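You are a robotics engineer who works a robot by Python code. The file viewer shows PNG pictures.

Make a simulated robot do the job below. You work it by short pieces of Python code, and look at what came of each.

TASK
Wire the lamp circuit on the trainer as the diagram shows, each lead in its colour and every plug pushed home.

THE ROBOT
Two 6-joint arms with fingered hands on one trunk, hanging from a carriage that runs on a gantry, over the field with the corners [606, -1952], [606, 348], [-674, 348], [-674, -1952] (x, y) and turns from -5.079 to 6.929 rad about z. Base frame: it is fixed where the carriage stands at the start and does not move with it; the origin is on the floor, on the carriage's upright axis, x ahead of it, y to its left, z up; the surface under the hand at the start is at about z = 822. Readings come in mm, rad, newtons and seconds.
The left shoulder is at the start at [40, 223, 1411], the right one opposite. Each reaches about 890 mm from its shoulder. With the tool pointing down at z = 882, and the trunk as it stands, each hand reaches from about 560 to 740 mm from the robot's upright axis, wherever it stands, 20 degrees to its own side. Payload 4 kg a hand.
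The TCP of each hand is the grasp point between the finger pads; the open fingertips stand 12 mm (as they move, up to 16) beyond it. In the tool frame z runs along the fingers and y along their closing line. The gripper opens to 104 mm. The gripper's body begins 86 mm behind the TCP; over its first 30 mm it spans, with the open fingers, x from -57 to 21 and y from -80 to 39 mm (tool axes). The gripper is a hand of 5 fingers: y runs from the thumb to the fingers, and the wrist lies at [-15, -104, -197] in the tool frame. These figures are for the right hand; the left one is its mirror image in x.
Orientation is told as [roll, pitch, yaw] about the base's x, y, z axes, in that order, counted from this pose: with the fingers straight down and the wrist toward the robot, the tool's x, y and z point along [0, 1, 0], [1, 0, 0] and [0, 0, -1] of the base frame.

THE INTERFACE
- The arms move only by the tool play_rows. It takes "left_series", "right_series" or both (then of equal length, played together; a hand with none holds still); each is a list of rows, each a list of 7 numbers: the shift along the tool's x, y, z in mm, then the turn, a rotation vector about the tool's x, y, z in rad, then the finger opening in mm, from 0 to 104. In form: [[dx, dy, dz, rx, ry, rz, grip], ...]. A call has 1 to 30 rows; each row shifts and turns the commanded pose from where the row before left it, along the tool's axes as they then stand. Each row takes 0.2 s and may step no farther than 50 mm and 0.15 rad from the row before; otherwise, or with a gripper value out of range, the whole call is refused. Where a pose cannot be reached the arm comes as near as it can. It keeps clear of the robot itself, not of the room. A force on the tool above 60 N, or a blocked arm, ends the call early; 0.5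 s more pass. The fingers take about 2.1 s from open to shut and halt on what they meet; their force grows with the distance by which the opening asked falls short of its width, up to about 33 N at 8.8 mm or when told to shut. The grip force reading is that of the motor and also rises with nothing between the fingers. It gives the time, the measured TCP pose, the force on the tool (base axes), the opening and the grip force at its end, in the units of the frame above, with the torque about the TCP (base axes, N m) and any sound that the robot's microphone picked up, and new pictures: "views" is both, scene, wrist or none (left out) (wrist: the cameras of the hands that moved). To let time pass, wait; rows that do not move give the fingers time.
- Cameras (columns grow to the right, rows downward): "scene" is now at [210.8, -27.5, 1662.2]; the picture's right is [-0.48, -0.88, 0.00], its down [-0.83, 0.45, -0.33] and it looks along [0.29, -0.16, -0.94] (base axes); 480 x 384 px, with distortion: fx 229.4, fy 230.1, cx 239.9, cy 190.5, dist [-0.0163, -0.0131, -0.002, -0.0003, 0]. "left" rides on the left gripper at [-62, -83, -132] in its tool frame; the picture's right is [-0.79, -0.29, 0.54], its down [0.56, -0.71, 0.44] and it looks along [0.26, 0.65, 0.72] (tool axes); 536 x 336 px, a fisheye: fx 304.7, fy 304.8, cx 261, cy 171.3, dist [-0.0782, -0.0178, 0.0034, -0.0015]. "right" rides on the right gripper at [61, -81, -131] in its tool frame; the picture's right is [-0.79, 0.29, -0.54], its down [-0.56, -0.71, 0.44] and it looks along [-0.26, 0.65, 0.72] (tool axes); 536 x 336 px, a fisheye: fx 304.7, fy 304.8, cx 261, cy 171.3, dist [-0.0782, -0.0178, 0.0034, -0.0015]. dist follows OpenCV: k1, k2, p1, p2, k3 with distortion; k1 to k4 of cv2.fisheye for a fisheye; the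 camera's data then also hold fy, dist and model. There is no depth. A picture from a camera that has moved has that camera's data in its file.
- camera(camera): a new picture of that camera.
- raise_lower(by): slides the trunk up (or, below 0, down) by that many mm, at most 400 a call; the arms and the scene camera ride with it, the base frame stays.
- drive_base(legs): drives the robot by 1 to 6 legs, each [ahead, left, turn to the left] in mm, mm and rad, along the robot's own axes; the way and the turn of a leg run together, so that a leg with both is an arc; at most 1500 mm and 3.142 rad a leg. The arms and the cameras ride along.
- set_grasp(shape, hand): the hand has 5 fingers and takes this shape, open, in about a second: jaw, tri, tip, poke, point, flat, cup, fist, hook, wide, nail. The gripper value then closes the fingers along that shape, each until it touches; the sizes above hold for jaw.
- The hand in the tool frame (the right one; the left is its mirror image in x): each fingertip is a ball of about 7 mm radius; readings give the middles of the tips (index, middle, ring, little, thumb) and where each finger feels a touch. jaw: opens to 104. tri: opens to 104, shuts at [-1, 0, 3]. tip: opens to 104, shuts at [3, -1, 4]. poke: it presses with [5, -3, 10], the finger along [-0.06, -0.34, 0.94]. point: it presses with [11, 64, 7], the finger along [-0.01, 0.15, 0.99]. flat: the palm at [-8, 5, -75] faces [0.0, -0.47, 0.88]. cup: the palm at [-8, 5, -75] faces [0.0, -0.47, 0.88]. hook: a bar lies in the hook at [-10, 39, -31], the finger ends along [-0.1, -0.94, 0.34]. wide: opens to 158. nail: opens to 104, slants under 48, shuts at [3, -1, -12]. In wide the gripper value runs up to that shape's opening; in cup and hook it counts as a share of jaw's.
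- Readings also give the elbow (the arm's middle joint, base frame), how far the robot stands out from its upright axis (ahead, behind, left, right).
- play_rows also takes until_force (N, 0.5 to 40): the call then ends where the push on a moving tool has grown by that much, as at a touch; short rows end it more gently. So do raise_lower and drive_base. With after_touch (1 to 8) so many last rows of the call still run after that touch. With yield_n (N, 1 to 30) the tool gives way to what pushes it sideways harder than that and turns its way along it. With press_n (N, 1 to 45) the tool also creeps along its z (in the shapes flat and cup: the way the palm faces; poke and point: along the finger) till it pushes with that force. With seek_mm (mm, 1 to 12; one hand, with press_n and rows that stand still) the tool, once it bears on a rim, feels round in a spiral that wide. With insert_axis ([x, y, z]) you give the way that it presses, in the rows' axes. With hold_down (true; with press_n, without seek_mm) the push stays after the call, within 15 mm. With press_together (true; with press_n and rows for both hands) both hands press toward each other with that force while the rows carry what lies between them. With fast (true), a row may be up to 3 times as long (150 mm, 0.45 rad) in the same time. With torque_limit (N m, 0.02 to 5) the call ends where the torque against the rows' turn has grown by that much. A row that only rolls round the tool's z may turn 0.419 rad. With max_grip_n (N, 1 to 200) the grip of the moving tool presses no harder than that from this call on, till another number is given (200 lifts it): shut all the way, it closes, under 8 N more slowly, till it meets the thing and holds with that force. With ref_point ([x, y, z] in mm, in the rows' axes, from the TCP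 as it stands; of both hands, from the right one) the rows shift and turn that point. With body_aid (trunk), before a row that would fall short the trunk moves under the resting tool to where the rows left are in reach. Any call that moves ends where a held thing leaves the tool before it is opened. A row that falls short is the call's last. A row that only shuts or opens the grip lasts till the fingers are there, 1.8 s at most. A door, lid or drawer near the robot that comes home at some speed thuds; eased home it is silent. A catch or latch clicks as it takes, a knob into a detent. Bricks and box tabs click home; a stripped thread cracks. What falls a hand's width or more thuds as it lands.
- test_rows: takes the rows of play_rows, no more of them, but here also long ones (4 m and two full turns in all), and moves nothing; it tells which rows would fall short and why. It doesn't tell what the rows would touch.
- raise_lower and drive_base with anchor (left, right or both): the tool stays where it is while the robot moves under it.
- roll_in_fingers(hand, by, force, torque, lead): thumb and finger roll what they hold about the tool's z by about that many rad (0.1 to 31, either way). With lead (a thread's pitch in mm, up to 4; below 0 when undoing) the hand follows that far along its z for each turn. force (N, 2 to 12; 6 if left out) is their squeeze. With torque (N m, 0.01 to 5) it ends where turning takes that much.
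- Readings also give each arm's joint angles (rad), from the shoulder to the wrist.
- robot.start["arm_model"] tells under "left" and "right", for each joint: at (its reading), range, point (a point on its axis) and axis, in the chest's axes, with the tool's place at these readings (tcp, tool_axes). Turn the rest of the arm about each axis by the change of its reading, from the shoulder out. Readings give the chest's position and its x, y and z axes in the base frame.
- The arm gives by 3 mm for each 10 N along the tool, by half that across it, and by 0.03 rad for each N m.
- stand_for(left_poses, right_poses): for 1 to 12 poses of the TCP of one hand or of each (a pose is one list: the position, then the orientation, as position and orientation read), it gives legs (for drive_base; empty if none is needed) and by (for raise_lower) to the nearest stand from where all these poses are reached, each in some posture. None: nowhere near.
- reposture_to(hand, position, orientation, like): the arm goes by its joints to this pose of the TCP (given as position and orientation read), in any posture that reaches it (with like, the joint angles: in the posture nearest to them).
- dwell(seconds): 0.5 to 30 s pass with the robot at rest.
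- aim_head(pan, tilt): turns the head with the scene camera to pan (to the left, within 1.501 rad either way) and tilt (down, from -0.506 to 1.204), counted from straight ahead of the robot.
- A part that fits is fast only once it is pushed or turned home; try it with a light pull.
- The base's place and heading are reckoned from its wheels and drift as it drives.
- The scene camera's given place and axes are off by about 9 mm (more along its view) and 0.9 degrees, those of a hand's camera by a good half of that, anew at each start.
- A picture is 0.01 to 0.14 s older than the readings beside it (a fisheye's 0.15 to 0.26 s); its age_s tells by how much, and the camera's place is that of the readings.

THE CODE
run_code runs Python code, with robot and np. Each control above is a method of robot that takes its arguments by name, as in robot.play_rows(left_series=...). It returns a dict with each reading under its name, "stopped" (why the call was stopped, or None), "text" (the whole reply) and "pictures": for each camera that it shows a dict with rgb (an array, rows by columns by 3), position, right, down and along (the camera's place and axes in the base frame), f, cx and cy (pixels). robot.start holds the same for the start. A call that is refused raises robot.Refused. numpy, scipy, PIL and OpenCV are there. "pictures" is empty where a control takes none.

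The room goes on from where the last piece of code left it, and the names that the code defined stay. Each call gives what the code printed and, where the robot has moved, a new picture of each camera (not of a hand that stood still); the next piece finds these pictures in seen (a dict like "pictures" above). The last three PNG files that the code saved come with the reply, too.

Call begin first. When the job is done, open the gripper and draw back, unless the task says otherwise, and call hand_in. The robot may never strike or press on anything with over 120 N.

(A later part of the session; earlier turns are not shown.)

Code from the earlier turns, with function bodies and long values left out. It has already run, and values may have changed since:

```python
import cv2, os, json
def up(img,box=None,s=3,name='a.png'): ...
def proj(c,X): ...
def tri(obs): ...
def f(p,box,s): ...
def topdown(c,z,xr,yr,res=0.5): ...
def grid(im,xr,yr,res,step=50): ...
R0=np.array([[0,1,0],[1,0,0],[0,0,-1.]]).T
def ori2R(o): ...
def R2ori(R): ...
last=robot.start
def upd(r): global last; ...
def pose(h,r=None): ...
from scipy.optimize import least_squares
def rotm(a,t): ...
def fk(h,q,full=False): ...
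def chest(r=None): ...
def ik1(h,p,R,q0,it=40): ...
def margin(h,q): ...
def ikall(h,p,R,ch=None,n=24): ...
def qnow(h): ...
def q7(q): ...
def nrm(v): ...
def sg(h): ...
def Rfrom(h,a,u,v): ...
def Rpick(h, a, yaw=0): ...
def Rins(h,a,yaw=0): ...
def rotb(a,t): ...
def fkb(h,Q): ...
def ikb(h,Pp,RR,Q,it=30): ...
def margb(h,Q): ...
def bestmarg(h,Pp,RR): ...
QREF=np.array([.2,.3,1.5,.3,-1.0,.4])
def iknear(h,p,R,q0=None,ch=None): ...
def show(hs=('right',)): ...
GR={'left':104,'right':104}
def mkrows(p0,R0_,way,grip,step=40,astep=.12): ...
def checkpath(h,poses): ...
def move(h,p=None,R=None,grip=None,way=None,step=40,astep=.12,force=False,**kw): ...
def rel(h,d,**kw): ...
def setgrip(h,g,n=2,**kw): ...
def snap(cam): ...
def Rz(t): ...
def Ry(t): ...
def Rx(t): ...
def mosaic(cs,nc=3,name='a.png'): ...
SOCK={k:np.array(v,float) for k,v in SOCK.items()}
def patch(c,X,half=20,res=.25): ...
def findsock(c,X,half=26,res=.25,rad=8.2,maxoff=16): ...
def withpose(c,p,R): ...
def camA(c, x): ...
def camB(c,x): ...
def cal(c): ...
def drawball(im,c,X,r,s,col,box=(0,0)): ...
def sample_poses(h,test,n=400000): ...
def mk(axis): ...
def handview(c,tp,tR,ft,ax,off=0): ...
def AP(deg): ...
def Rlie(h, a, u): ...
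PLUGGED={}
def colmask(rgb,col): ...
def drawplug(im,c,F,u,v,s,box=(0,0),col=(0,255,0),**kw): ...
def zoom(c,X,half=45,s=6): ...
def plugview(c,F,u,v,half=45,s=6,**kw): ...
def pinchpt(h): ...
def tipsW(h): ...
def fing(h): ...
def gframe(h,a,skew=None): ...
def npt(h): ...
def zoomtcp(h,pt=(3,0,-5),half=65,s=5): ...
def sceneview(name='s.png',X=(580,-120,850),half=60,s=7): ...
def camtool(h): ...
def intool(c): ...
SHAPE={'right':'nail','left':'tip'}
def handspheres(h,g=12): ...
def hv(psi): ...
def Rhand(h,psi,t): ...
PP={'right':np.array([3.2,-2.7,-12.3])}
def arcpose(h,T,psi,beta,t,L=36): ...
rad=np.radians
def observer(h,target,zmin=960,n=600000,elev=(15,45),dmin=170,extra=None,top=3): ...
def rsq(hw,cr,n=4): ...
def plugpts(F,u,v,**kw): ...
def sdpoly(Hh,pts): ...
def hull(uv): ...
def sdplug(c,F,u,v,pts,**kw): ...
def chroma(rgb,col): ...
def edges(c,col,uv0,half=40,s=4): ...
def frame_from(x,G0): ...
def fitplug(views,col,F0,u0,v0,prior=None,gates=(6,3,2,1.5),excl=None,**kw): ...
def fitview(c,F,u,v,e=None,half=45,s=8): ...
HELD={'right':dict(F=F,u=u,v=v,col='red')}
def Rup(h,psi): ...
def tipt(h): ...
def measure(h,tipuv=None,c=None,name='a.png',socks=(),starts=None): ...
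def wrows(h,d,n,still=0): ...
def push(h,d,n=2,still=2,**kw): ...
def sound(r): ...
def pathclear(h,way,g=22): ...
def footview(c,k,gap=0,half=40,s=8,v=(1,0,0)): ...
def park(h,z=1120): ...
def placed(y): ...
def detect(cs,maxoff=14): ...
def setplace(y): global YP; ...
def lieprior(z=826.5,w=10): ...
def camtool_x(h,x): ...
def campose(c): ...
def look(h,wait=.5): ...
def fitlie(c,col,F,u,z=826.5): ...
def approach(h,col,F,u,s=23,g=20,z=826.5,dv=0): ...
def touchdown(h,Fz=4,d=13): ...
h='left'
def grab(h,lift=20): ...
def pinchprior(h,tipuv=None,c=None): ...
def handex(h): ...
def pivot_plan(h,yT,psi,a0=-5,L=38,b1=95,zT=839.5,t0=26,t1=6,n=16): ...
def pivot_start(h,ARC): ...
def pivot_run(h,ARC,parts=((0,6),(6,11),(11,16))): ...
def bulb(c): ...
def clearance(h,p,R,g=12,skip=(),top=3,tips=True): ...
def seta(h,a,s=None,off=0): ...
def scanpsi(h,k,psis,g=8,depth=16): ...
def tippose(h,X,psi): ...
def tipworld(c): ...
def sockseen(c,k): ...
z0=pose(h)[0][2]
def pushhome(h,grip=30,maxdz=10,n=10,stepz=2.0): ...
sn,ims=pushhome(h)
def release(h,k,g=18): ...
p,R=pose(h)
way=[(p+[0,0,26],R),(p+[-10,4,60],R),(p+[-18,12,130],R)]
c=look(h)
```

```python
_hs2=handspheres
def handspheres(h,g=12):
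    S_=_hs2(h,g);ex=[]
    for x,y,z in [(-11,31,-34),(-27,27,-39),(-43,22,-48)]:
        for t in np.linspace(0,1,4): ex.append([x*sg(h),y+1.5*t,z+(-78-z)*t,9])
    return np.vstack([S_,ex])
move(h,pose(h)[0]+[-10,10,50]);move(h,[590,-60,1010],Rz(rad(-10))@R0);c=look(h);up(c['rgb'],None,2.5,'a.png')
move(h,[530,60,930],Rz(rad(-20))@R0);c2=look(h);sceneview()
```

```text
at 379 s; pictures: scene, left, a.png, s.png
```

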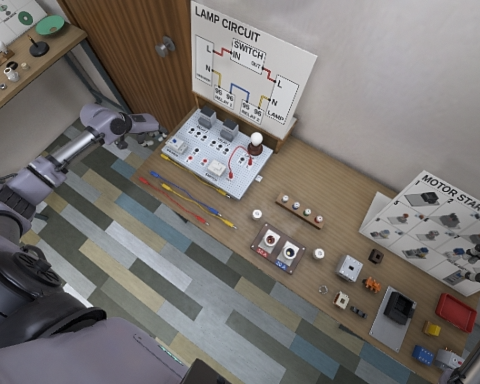

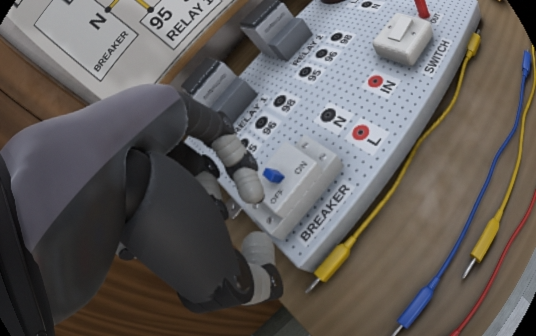

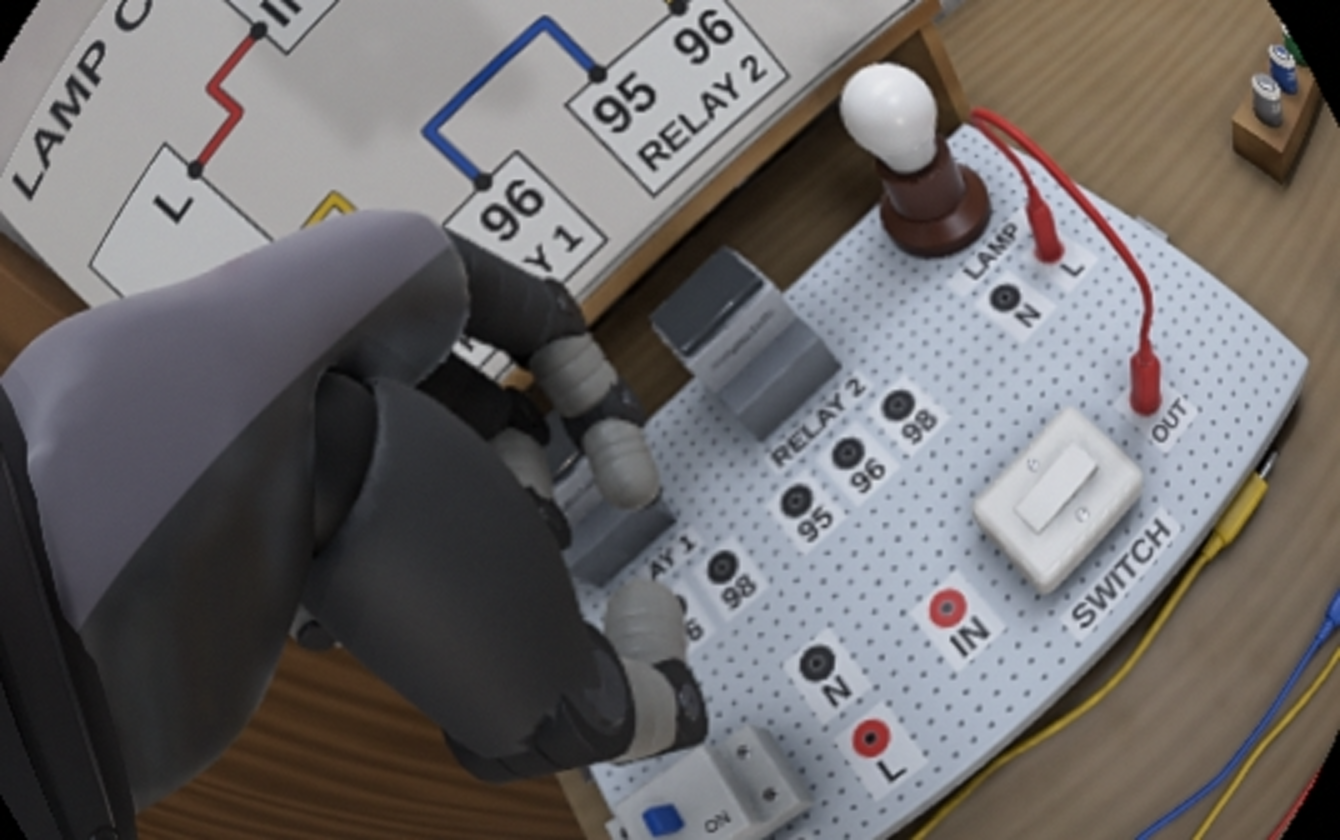

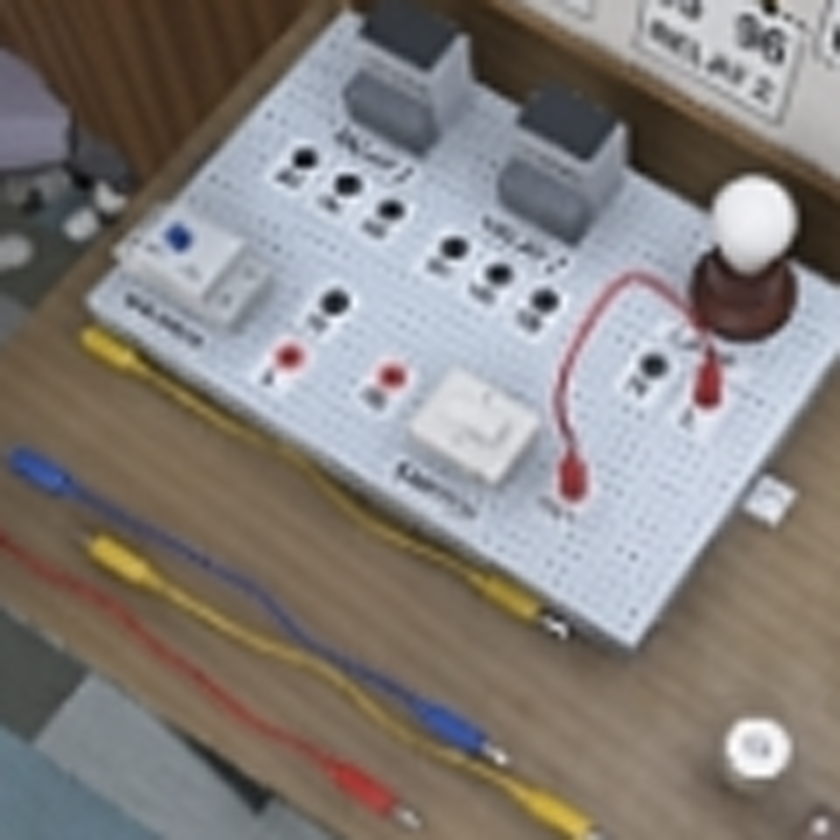

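```python
SKEW=(6,22,0)
for by in [-484,-600]:
  ch=(np.array([100,by,1408.]),np.eye(3))
  for ps in [30,60,80,100]:
    R=Rhand('left',rad(ps),0);p=np.array([483,-70,828])-R@npt('left');q,e=iknear('left',p,R,np.array([0,0,1.5,-.6,-1,1.2]),ch);print(by,ps,q,round(e),round(margin('left',q),2))
def scanideal(h,k,a,psis,ch,s=23,g=10):
    G_=gframe(h,rad(a));tip=npt(h)+(s+16)*G_[:,0]
    for ps in psis:
        R=Rfrom(h,rad(a),[0,0,-1],hv(rad(ps)));p=SOCK[k]+[0,0,-18]-R@tip;q,e=iknear(h,p,R,QREF,ch)
        print(h,k,a,ps,'m %.2f e %.0f'%(margin(h,q),e),clearance(h,p,R,g,skip=('board','table')))
SHAPE['right']='nail'
scanideal('right','R2_96',80,range(-75,100,15),(np.array([90,200,1408.]),np.eye(3)))
scanideal('left','LN',85,range(-45,80,15),(np.array([100,-520,1408.]),np.eye(3)))
```

```text
-484 30 [-0.23  0.21  1.59 -0.34 -0.95  1.03] 0 0.61
-484 60 [-0.1   0.12  1.48 -0.54 -1.25  1.48] 0 0.52
-484 80 [-0.    0.08  1.38 -0.56 -1.46  1.75] 0 0.49
-484 100 [ 0.11  0.08  1.26 -0.5  -1.65  2.02] 0 0.36
-600 30 [-0.21  0.49  1.44 -0.07 -0.82  1.03] 0 0.89
-600 60 [-0.08  0.38  1.36 -0.28 -1.15  1.47] 0 0.78
-600 80 [ 0.03  0.33  1.26 -0.32 -1.35  1.72] 0 0.65
-600 100 [ 0.16  0.31  1.12 -0.3  -1.53  1.97] 0 0.48
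right R2_96 80 -75 m 0.31 e 0 [(23.6, 'switch', 82), (26.1, 'r2a', 3), (28.3, 'rocker', 82)]
right R2_96 80 -60 m 0.33 e 0 [(18.7, 'r2a', 5), (24.8, 'switch', 42), (32.3, 'rocker', 42)]
right R2_96 80 -45 m 0.36 e 0 [(10.6, 'r2a', 5), (22.9, 'r2b', 7), (28.7, 'switch', 42)]
right R2_96 80 -30 m 0.40 e 0 [(4.4, 'r2a', 5), (12.3, 'r2b', 7), (35.4, 'switch', 42)]
right R2_96 80 -15 m 0.45 e 0 [(0.2, 'r2a', 5), (5.2, 'r2b', 7), (40.2, 'switch', 15)]
right R2_96 80 0 m 0.50 e 0 [(-1.8, 'r2a', 5), (1.0, 'r2b', 7), (32.6, 'switch', 15)]
right R2_96 80 15 m 0.56 e 0 [(-2.1, 'r2a', 5), (-0.3, 'r2b', 7), (27.5, 'switch', 15)]
right R2_96 80 30 m 0.60 e 0 [(-1.1, 'r2a', 5), (1.5, 'r2b', 7), (26.4, 'switch', 15)]
right R2_96 80 45 m 0.63 e 0 [(-1.3, 'r2b', 44), (-0.2, 'r2a', 74), (29.6, 'switch', 15)]
right R2_96 80 60 m 0.63 e 0 [(-9.0, 'r2b', 44), (-0.2, 'r2a', 74), (35.5, 'switch', 15)]
right R2_96 80 75 m 0.59 e 13 [(-9.0, 'r2b', 44), (0.8, 'r2a', 74), (35.7, 'diag', 51)]
right R2_96 80 90 m 0.50 e 42 [(-9.0, 'r2b', 43), (1.8, 'r2a', 33), (36.8, 'diag', 51)]
left LN 85 -45 m 0.60 e 0 [(0.6, 'bulb', 77), (3.4, 'lampneck', 7), (11.5, 'lampbase', 3)]
left LN 85 -30 m 0.56 e 0 [(-2.4, 'lampneck', 7), (-1.3, 'bulb', 10), (9.5, 'lampbase', 3)]
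left LN 85 -15 m 0.51 e 0 [(-0.8, 'lampneck', 7), (-0.1, 'bulb', 10), (9.6, 'lampbase', 3)]
left LN 85 0 m 0.45 e 0 [(6.0, 'bulb', 10), (7.0, 'lampneck', 7), (11.9, 'lampbase', 3)]
left LN 85 15 m 0.40 e 0 [(14.8, 'bulb', 10), (16.4, 'lampbase', 3), (17.6, 'lampneck', 7)]
left LN 85 30 m 0.35 e 0 [(13.1, 'plug_LL', 14), (22.4, 'lampbase', 3), (24.7, 'bulb', 10)]
left LN 85 45 m 0.32 e 0 [(4.8, 'plug_LL', 17), (27.7, 'lampbase', 1), (32.8, 'bulb', 61)]
left LN 85 60 m 0.30 e 0 [(-4.0, 'plug_LL', 15), (30.6, 'switch', 42), (31.2, 'lampbase', 0)]
left LN 85 75 m 0.28 e 0 [(-9.7, 'plug_LL', 17), (28.6, 'plug_OUT', 42), (28.9, 'switch', 82)]
at 379 s; pictures: none, as the robot has not moved
```

```python
def goto(x,y):
    cp,cR=chest();d=cR.T@(np.array([x,y,0])-cp*[1,1,0]);hd=np.arctan2(cR[1,0],cR[0,0])
    upd(robot.drive_base(legs=[[float(d[0]),float(d[1]),float(-hd) if abs(hd)>.01 else 0.]]));print('base',last['chest position'],last['chest axes'][0])
def relocate(cs):
    O=detect(cs,8)
    def res_(y):
        Sx=placed(y);return np.r_[np.concatenate([proj(cal(cs[i]),Sx[k])[0]-uv for i,k,uv in O]),(y[2]-.2)*3,y[3]*300]
    s=least_squares(res_,YP,loss='soft_l1');setplace(s.x);print('place',len(O),s.x[:3],round(s.x[3]*1000,1),round(s.fun.std(),2))
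def overview(c,name='b.png',z=826.5,xr=(360,720),yr=(-380,120),res=.45):
    mosaic([grid(topdown(cal(c),z,xr,yr,res),xr,yr,res,20)],1,name)
park('left');goto(80,175);upd(robot.aim_head(pan=-.6,tilt=1.2))
h='right';upd(robot.set_grasp(shape='nail',hand=h));SHAPE[h]='nail';GR[h]=20
cs=[]
for p,R in [([560,-170,1030],R0),([500,-200,990],Rz(-.3)@R0),([470,-330,930],Rz(-.15)@R0)]:
    move(h,p,R);cs.append(look(h))
relocate(cs);overview(cs[-1])
F,u,im=fitlie(cs[-1],'yellow',[440,-334,826.5],[.03,-1,0]);mosaic([im],1)
```

```text
base [75.2, 171.5, 1407.2] [0.9999, 0.0108, 0.0]
place 25 [-0.23  0.54  0.16] -0.1 0.2
lying [ 441.08 -334.21  826.67] [ 0.02 -1.   -0.  ] 141 0.26
at 392 s; pictures: scene, right, left, b.png, a.png
```

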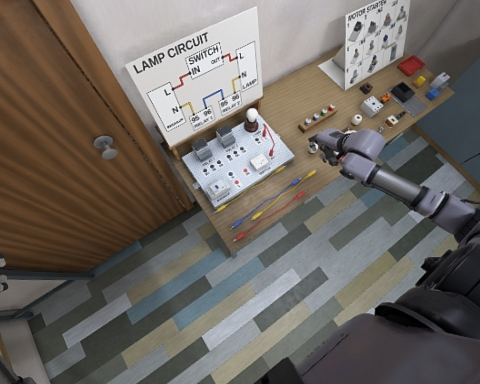

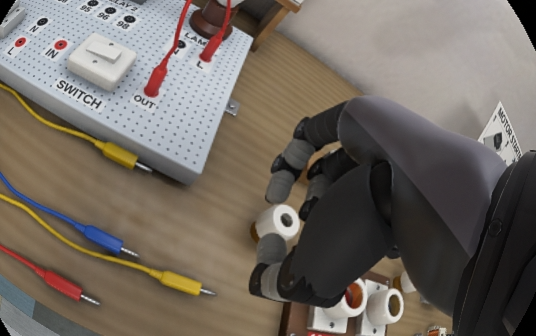

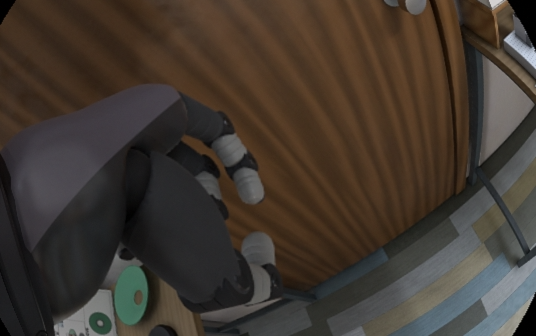

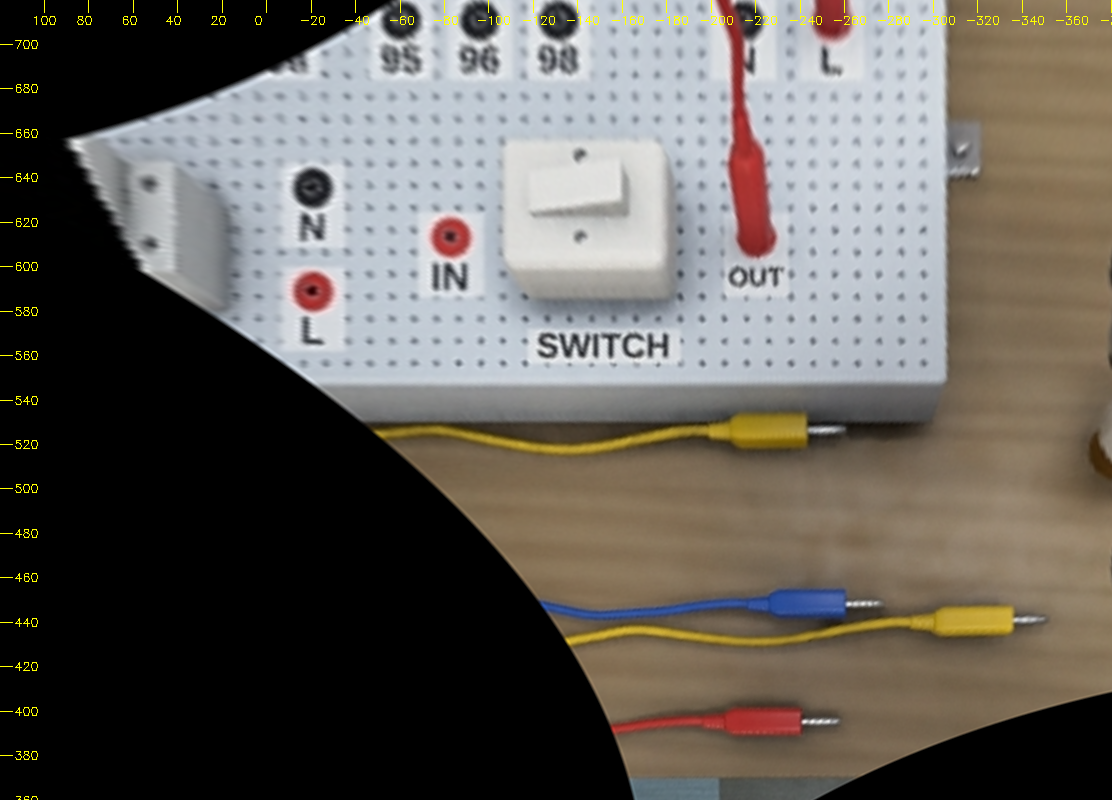

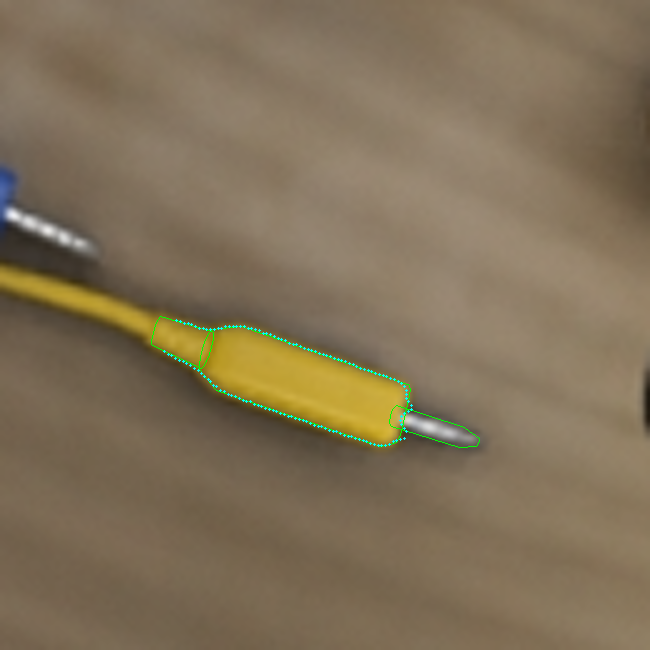

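```python
SKEW=(6,22,0)
F,u,im=approach(h,'yellow',F,u,s=22)
touchdown(h)
ims=[cv2.resize(im,(500,500))]+grab(h)
setgrip(h,0,5,max_grip_n=10);show([h]);fing(h)
mosaic(ims,3)
```

```text
clear at grasp [(32.3, 'cap', 75), (36.9, 'fuse', 83), (43.0, 'board', 7)]
lying [ 440.79 -336.1   826.67] [ 0.02 -1.    0.  ] 150 0.26
corr [ -0.59  -2.19 -10.09]
STOPPED: stopped in row 10 (right hand): the force on the tool changed by as much as was asked; the commanded pose now lies on the row's line, as far along as the tool got
right [ 441.9 -317.8  815.3] [-0.005, 0.0, -0.248] F [-1.2, 0.1, 1.5] w 20.0 gf 0.0 q [-0.35  0.56  1.58  0.27 -0.62  0.44] m 0.8
[[ 458.92 -314.93  827.17]
 [ 424.98 -312.93  828.4 ]]
  tips [  6.9  15.8 -11.9] [  0.5 -17.6 -13.1] touch [[7.5, 14.8, -4.1], None, None, None, [5.4, -13.1, -5.6]]
right [ 440.7 -317.3  814.8] [-0.005, -0.002, -0.248] F [1.6, -0.6, 2.8] w 8.5 gf 5.4 q [-0.35  0.56  1.58  0.27 -0.62  0.44] m 0.8
  tips [  6.7   9.7 -12.5] [  0.4 -12.9 -13.7] touch [[5.8, 5.8, -10.9], None, None, None, [1.7, -7.9, -12.6]]
right [ 441.4 -317.   834.2] [-0.005, 0.0, -0.248] F [-0.2, -0.1, -0.2] w 7.9 gf 4.7 q [-0.39  0.6   1.65  0.27 -0.65  0.5 ] m 0.77
  tips [  6.7   9.7 -12.5] [  0.4 -12.9 -13.7] touch [[4.8, 4.3, -11.3], None, None, None, [1.6, -8.0, -12.6]]
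right [ 441.5 -317.1  834.5] [-0.005, 0.0, -0.248] F [-1.1, 0.1, -1.2] w 6.7 gf 10.0 q [-0.39  0.6   1.65  0.27 -0.65  0.5 ] m 0.77
  tips [  7.6   8.6 -12. ] [ -0.2 -12.9 -12.8] touch [[4.7, 4.5, -12.4], None, None, None, [3.1, -6.9, -13.6]]
at 402 s; pictures: scene, right, a.png
```

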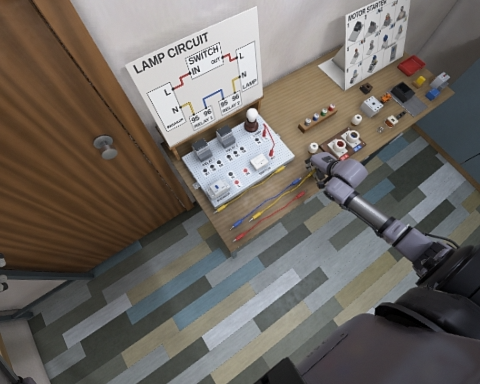

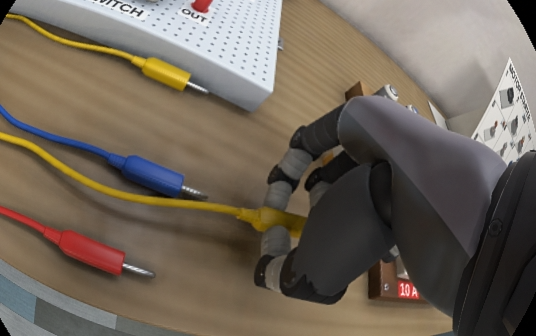

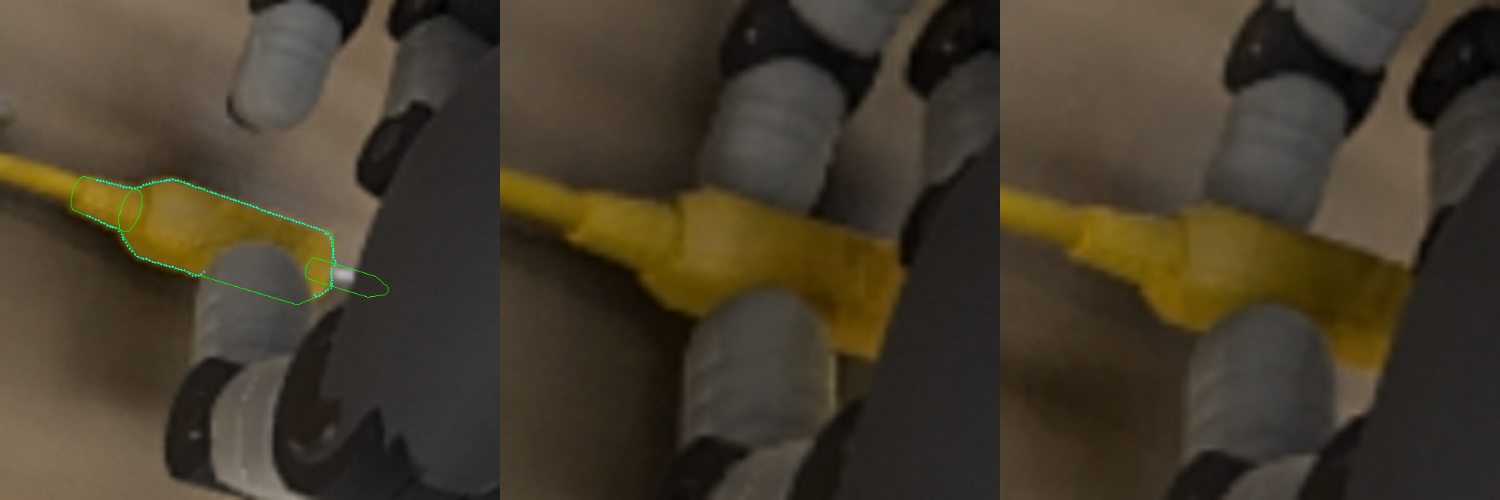

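```python
push(h,[0,0,30],n=4)
def setPP(h):
    ft=np.array(last[h+'_fingertips']);PP[h]=(ft[0]+ft[4])/2;print('PP',PP[h])
setPP(h);SKEW=(7,21.5,0);HELD[h]=dict(col='yellow',s=22);seta(h,0);c=measure(h)
def arcs(h,yT,psi,a0=-4,L=37,b1=95,zT=839.5,t0=25,t1=6,n=16):
    T=np.array([533+YP[0],yT,zT+YP[2]])
    return [arcpose(h,T,psi,rad(b),rad(t),L) for b,t in zip(np.linspace(t0+a0,b1,n),np.linspace(t0,t1,n))]
for yT in [-285,-275,-260,-200,-170,-140,-110,-85]:
    print(yT,sorted({clearance(h,p,R,8,skip=('board','table'))[0] for p,R in arcs(h,yT,rad(78))})[:2])
```

```text
PP [  3.7   -2.15 -12.4 ]
fit n 93 / 109 u [-0.85  0.45  0.27] tip [-27.94  14.24  -0.88] s -21.4 off 1.3 | world dir [ 0.23 -0.94 -0.27] tip [ 447.7  -347.19  865.29]
  box [237 178]
-285 [(32.1, 'plug_OUT', 7), (33.9, 'plug_OUT', 7)]
-275 [(25.9, 'plug_OUT', 74), (27.0, 'plug_OUT', 74)]
-260 [(16.3, 'plug_OUT', 74), (18.0, 'plug_OUT', 74)]
-200 [(-1.2, 'switch', 44), (-0.8, 'switch', 82)]
-170 [(-5.7, 'switch', 82), (-4.9, 'switch', 82)]
-140 [(-5.7, 'switch', 82), (-4.9, 'switch', 82)]
-110 [(6.0, 'switch', 42), (6.3, 'switch', 42)]
-85 [(20.2, 'switch', 47), (21.9, 'switch', 47)]
at 404 s; pictures: scene, right, a.png
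```

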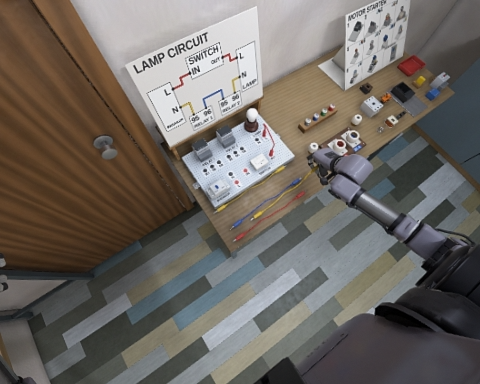

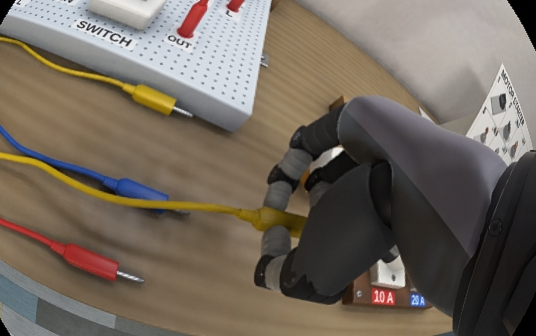

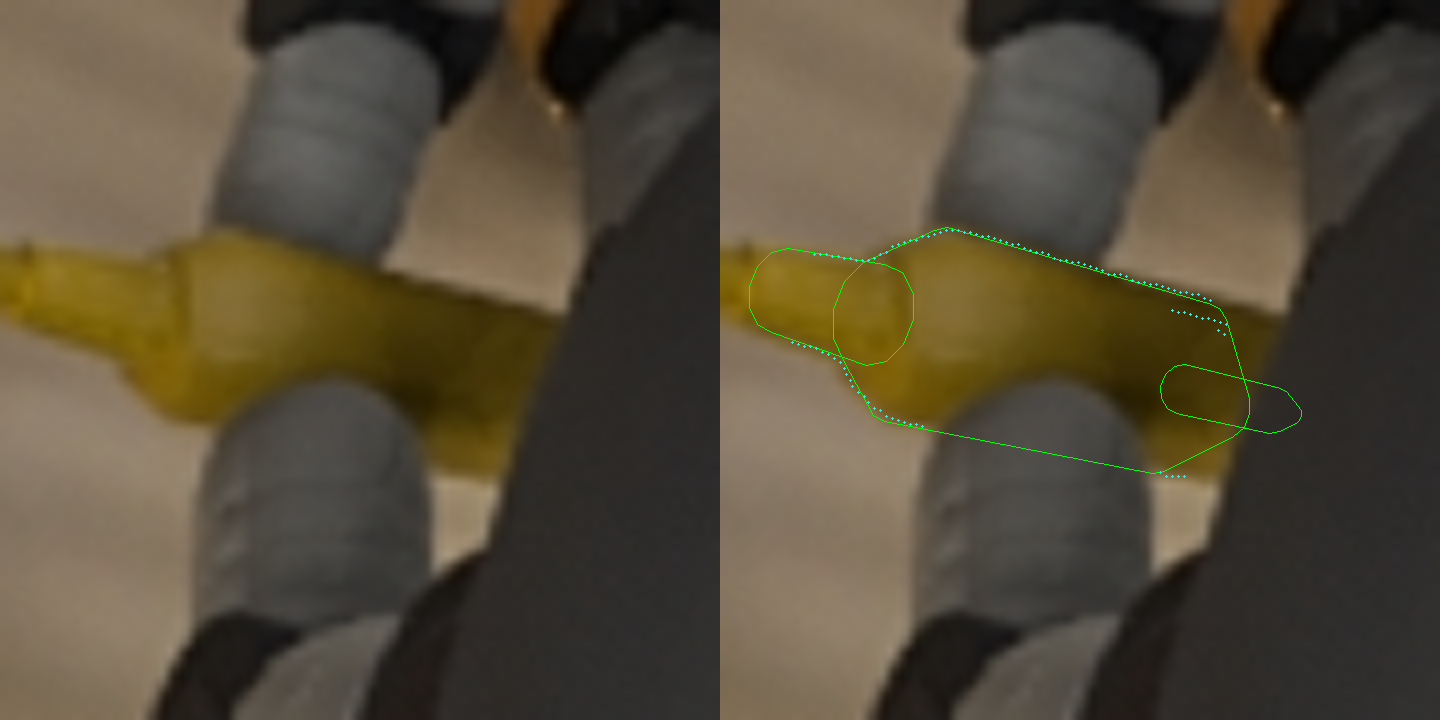

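```python
def chroma(rgb,col):
    f=rgb.astype(np.float32);r,g,b=f[...,0],f[...,1],f[...,2]
    if col=='yellow': return (130*(np.minimum(g,r)-b)/(g+25)-30).clip(-5,None)*np.clip((g/(r+1)-.45)*5,0,1)
    return {'red':r-.5*g-.5*b-(g-b).clip(0)*1.5,'blue':b-.5*r-.5*g}[col]
seta(h,0)
ARC=arcs(h,-270,rad(78))
r=pivot_start(h,ARC)
ims=[zoomtcp(h,pt=(3,0,-3),half=55,s=4)]
if not r['stopped']: ims+=pivot_run(h,ARC)
mosaic(ims,4);sceneview()
```

```text
((39.2, 'board', 78), (0.2966487506170532, np.float64(0.0027828282286983677), np.float64(0.09446347715342673)))
right [ 489.9 -263.9  840.8] [0.416, 0.128, 1.073] F [0.2, -0.2, -0.2] w 6.8 gf 9.6 q [ 0.5   0.51  0.75  1.03 -1.63 -1.32] m 0.38
  tips [  7.6   8.6 -12. ] [ -0.2 -12.9 -12.8] touch [[4.5, 4.5, -12.0], None, None, None, [2.3, -7.9, -13.5]]
right [ 507.3 -261.   850.9] [0.317, 0.098, 1.06] F [-2.2, 0.5, 0.4] w 6.8 gf 9.4 q [ 0.42  0.53  0.93  1.09 -1.59 -1.28] m 0.42
  tips [  7.6   8.6 -12. ] [  1.9 -13.1 -13. ] touch [[4.7, 3.8, -9.6], None, None, None, [0.3, -7.4, -12.2]]
right [ 522.2 -268.2  862.3] [0.205, 0.071, 1.058] F [-0.8, -0.1, 0.4] w 6.8 gf 10.3 q [ 0.36  0.56  1.06  1.13 -1.52 -1.28] m 0.49
  tips [  7.6   8.6 -12. ] [ -0.5 -12.9 -13.4] touch [[3.4, 4.0, -10.6], None, None, None, [0.6, -8.1, -10.3]]
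right [ 538.9 -271.3  863.6] [0.103, 0.028, 1.045] F [-1.2, 0.4, 0.2] w 7.5 gf 9.9 q [ 0.32  0.58  1.11  1.17 -1.43 -1.32] m 0.58
  tips [  7.6   8.6 -12. ] [  1.8 -12.7 -13.1] touch [[4.9, 4.1, -10.4], None, None, None, [3.0, -7.6, -10.4]]
at 422 s; pictures: scene, right, a.png, s.png
```

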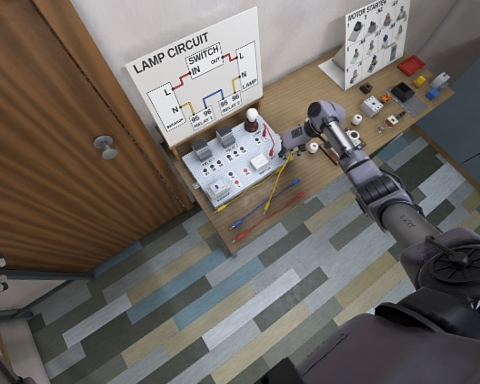

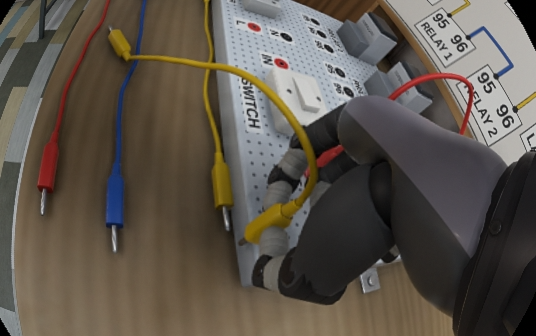

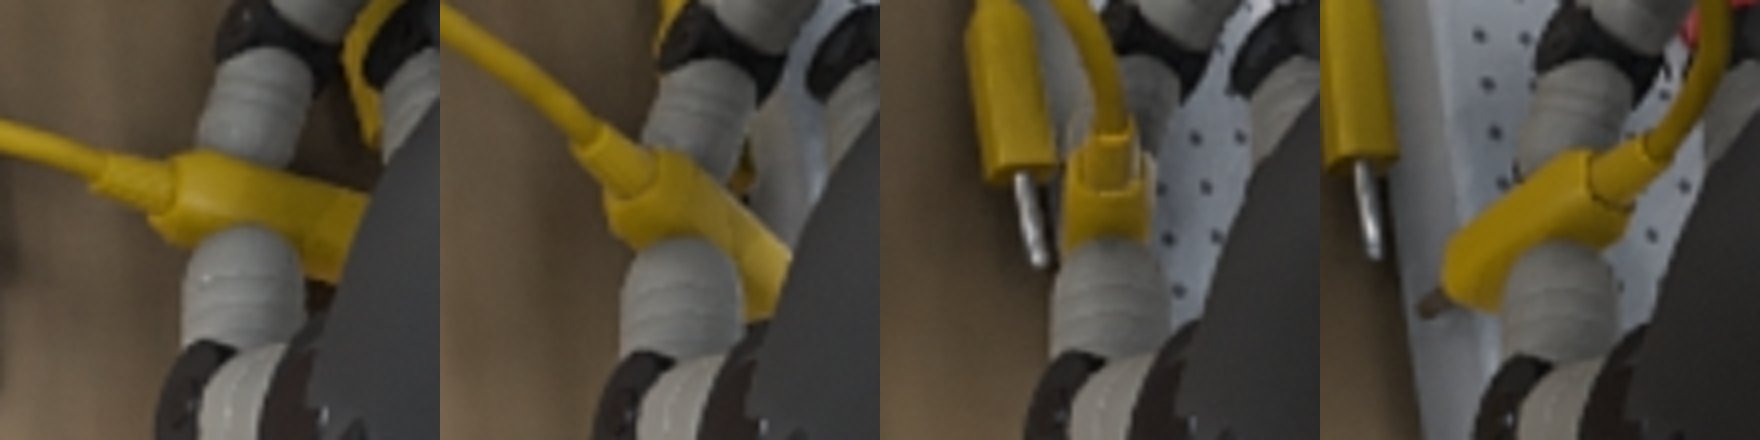

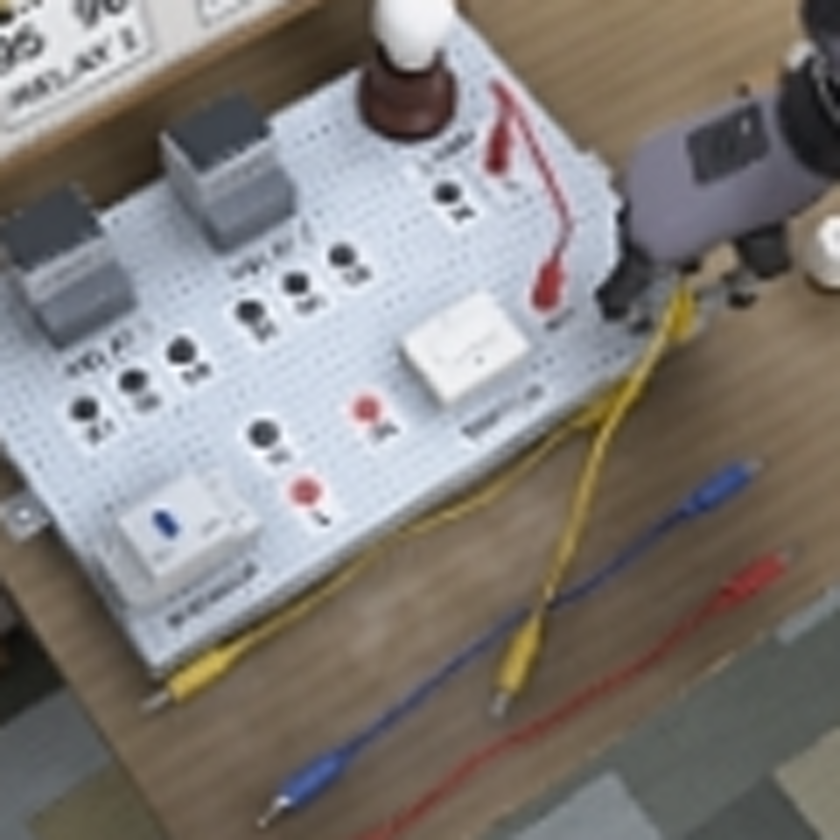

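```python
setgrip(h,0,4,max_grip_n=14);show();fing(h)
push(h,[-4,0,4]);push(h,[0,0,26],n=4)
seta(h,85);c=measure(h,starts=[0,-8,8,-16],name='b.png')
way=[tippose(h,[525,-230,935],70),tippose(h,[550,-150,960],40),tippose(h,[600,-115,960],0),tippose(h,[650,-108,935],-40),tippose(h,SOCK['R2_96']+[-4,0,26],-50)]
print(pathclear(h,way,8))
r=move(h,way=way,step=8,astep=.06);show([h]);fing(h)
c=measure(h,socks=['R2_96','R2_95'],starts=[0,-8,8,-16]);sceneview()
```

```text
right [ 539.1 -271.6  863.8] [0.103, 0.028, 1.045] F [-1.8, 0.4, 1.7] w 6.6 gf 14.0 q [ 0.33  0.58  1.11  1.17 -1.43 -1.32] m 0.58
  tips [  7.6   8.6 -12. ] [  0.7 -12.8 -13.2] touch [[3.7, 4.2, -10.0], None, None, None, [3.2, -8.0, -9.1]]
fit n 107 / 110 u [-0.13 -0.03  0.99] tip [-1.24 -3.29 25.76] s -22.4 off 0.0 | world dir [ 0.   -0.06 -1.  ] tip [ 530.28 -273.17  867.76]
  box [220 182]
((32.2, 'r2b', 3), (0.29283361353438353, np.float64(0.0027240745974737306), np.float64(0.07943921206182081)))
right [ 673.8 -114.2  901.4] [0.132, -0.026, -0.979] F [0.3, 1.1, -0.9] w 6.1 gf 13.5 q [ 0.37 -0.11  1.17 -0.66 -1.12  1.22] m 0.29
  tips [  7.6   8.6 -12. ] [  0.1 -13.2 -12.6] touch [[4.2, 4.8, -9.7], None, None, None, [1.4, -7.7, -10.1]]
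fit n 90 / 104 u [-0.17  0.01  0.99] tip [-2.66 -1.91 25.7 ] s -22.6 off -0.2 | world dir [-0.01 -0.05 -1.  ] tip [ 673.2  -112.51  876.15]
   R2_96 False [-0.16 -1.17  0.  ] 0.75
   R2_95 True [-0.33 -1.05  0.  ] 0.88
  box [221 182]
at 442 s; pictures: scene, right, b.png, a.png, s.png
```

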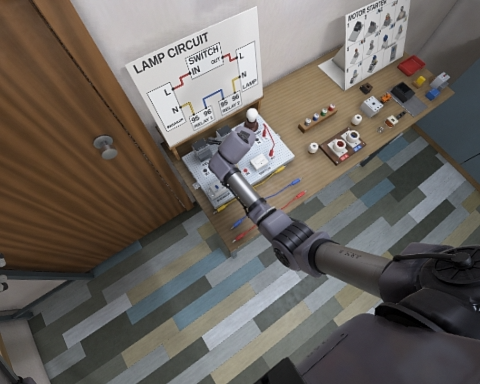

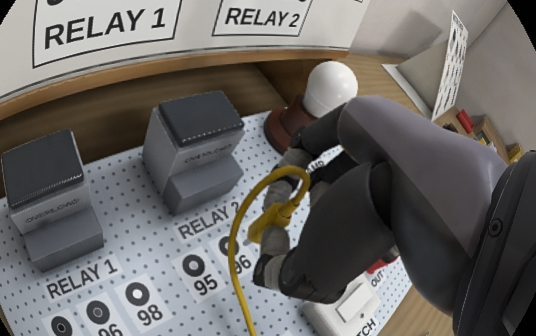

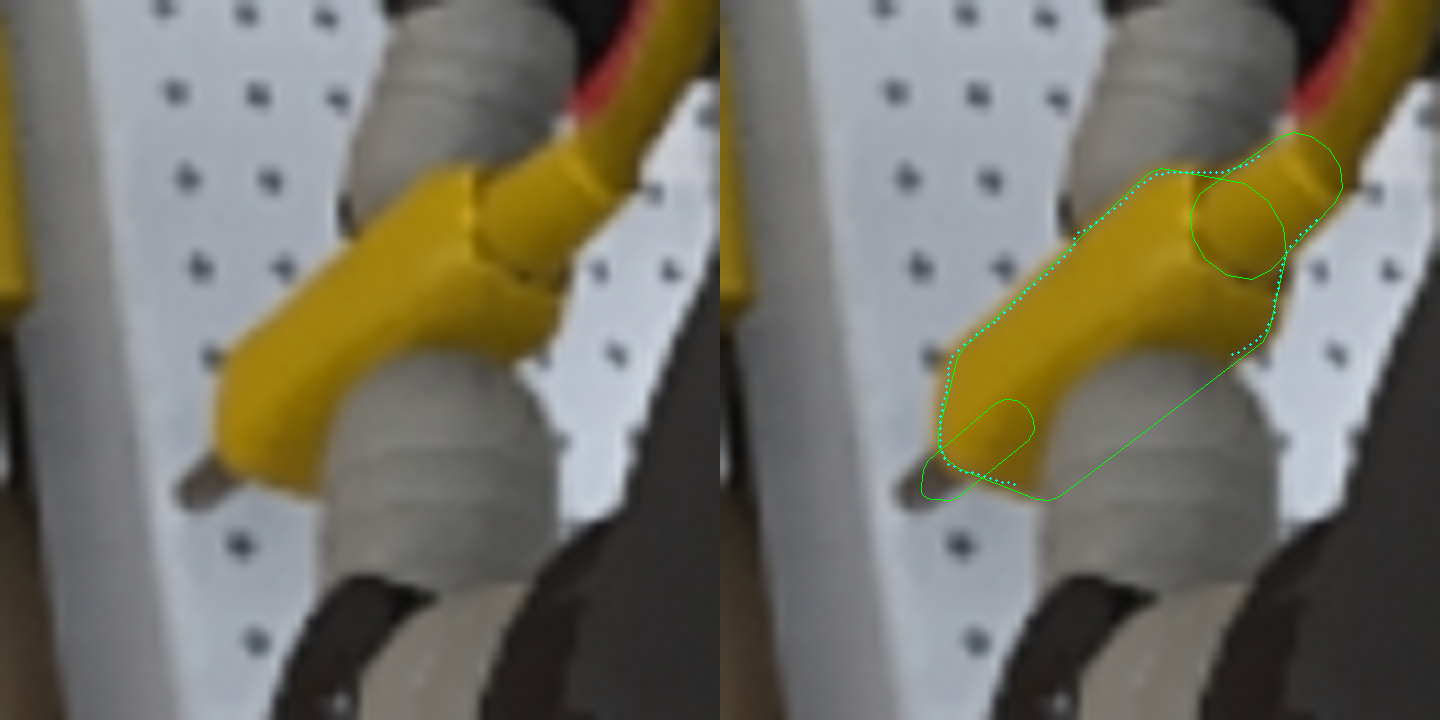

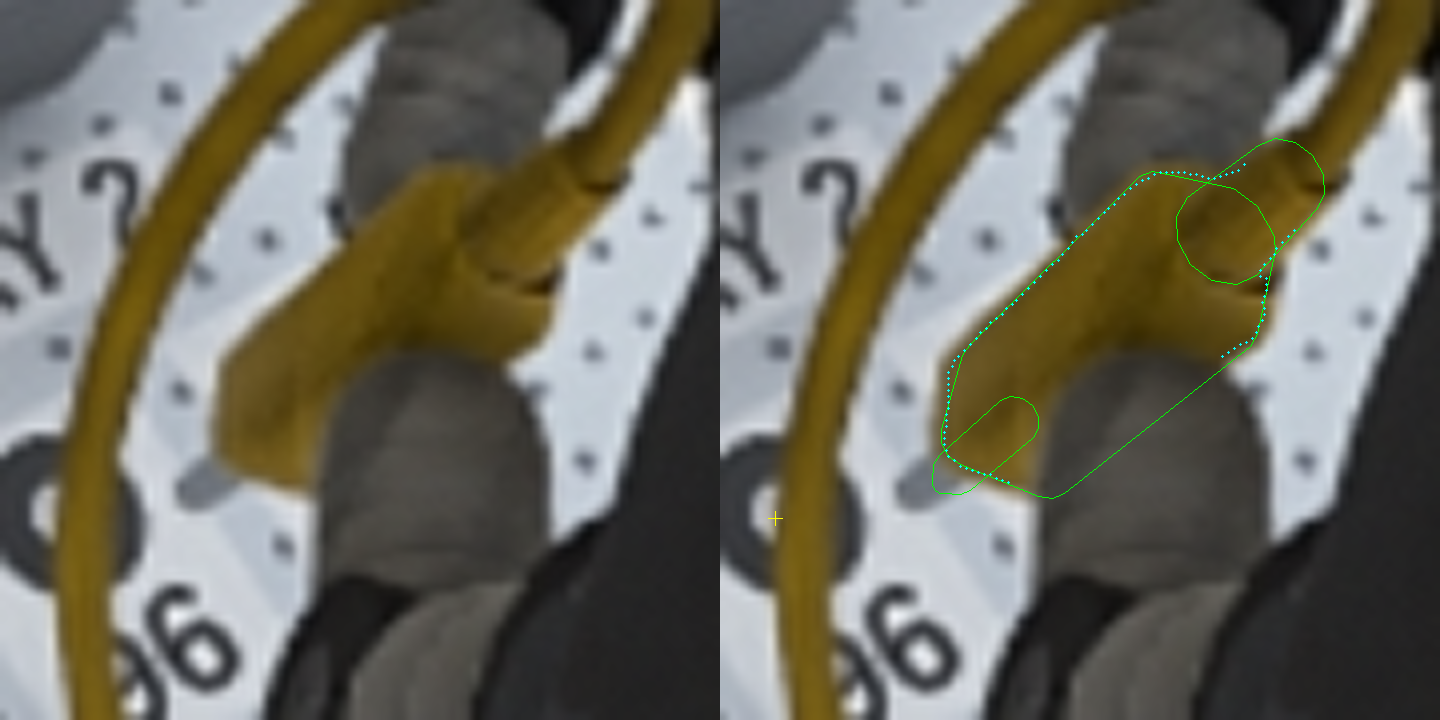

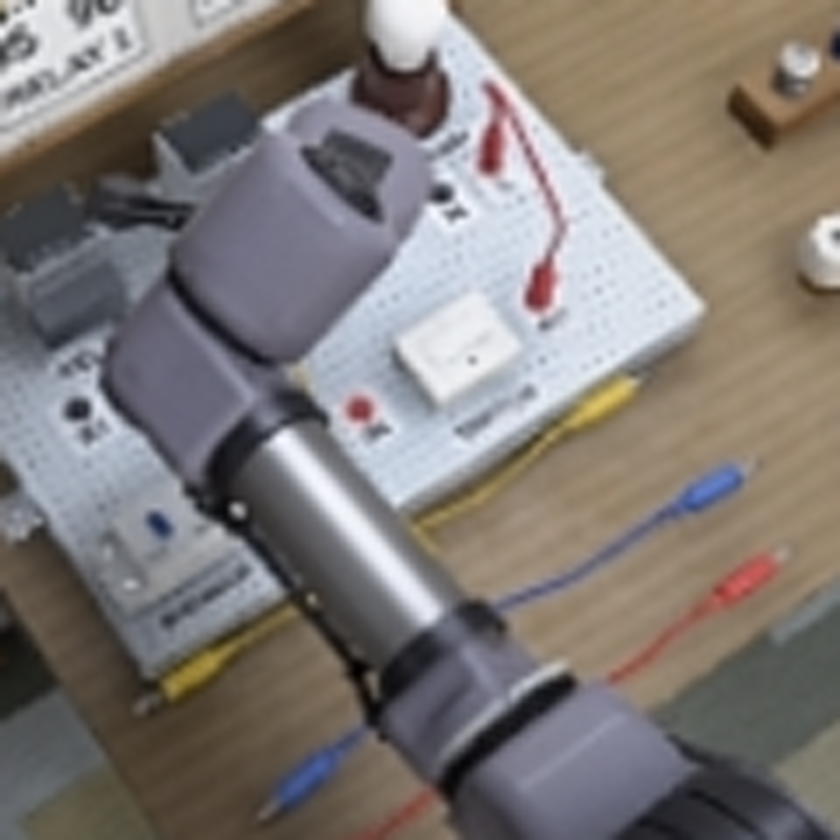

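```python
def zuv(p,b,s=8): return (np.array(p,float)+.5)/s-.5+np.array(b)
def pinchprior(h,tipuv=None,c=None):
    ft=np.array(last[h+'_fingertips']);mid=(ft[0]+ft[4])/2;vv=nrm(ft[0]-ft[4]);s0=HELD[h].get('s',21)
    def pr(F,u,v):
        d=mid-F;w=np.cross(u,v);r=[3*(d@v)/.7,3*(d@w)/2,3*(d@u+s0)/3,3*(vv@u)/.25,3*(vv@w)/.25]
        if tipuv is not None: r+=list(np.repeat((proj(c,F+15*u)[0]-tipuv),25))
        return np.array(r)
    return pr
c=measure(h,tipuv=zuv((191,493),(221,182)),c=c,name='b.png')
def hover(h,k,psi,height=4.5,c=None):
    """turn so the plug is vertical and bring the tip over the socket"""
    pw,Rw=campose(c);pm,Rm=pose(h);tw=tipworld(c)
    off=[findsock(cal(c),SOCK[j],maxoff=5) for j in SOCK if j not in PLUGGED and np.linalg.norm(SOCK[j]-SOCK[k])<85]
    ks=[j for j in SOCK if j not in PLUGGED and np.linalg.norm(SOCK[j]-SOCK[k])<85]
    ds=[o[2]-SOCK[j] for o,j in zip(off,ks) if o[0]];dd=np.mean(ds,0) if ds else np.zeros(3);print('socket offset',dd,len(ds))
    R=Rup(h,rad(psi));tgt=SOCK[k]+dd+[0,0,height]-R@tipt(h)
    return move(h,pm+tgt-pw,R@Rw.T@Rm,step=4,astep=.04,until_force=3)
def footcheck(h,k,name='a.png'):
    c=look(h);cc=cal(c);ct=intool(c);H_=HELD[h]
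    im=fitview(ct,H_['F'],H_['u'],H_['v']);raw,b=zoom(ct,H_['F']-12*H_['u'],45,8)
    tw=tipworld(c);pm,Rm=pose(h);tm=pm+Rm@tipt(h);ok,uv,Xn,sc,err,rr=findsock(cc,SOCK[k],maxoff=5)
    print('tip by camera',tw,'by arm',tm,'socket',SOCK[k],'seen',Xn,round(sc,2),'dir',Rm@H_['u'],'box',b)
    cv2.drawMarker(im,tuple((((proj(cc,[tw[0],tw[1],SOCK[k][2]])[0]-b)+.5)*8-.5).round().astype(int).tolist()),(0,255,255),0,14)
    mosaic([raw,im],2,name);return c,b
hover(h,'R2_96',-50,4.5,c);show()
c,b=footcheck(h,'R2_96')
```

```text
fit n 72 / 88 u [-0.11 -0.05  0.99] tip [-0.57 -4.27 26.35] s -23.0 off 0.0 | world dir [-0.    0.03 -1.  ] tip [ 673.68 -109.35  875.71]
  box [219 182]
socket offset [-0.41 -1.11  0.  ] 2
right [ 680.  -116.2  881.4] [0.116, -0.057, -0.758] F [0.2, 0.7, 0.3] w 6.1 gf 14.0 q [ 0.35 -0.07  1.14 -0.58 -0.95  1.02] m 0.33
tip by camera [ 679.4  -111.69  854.25] by arm [ 679.8  -112.29  854.56] socket [ 680.14 -111.01  850.54] seen [ 679.2  -111.63  850.54] 0.89 dir [ 0.01 -0.   -1.  ] box [219 182]
at 444 s; pictures: scene, right, b.png, a.png
```

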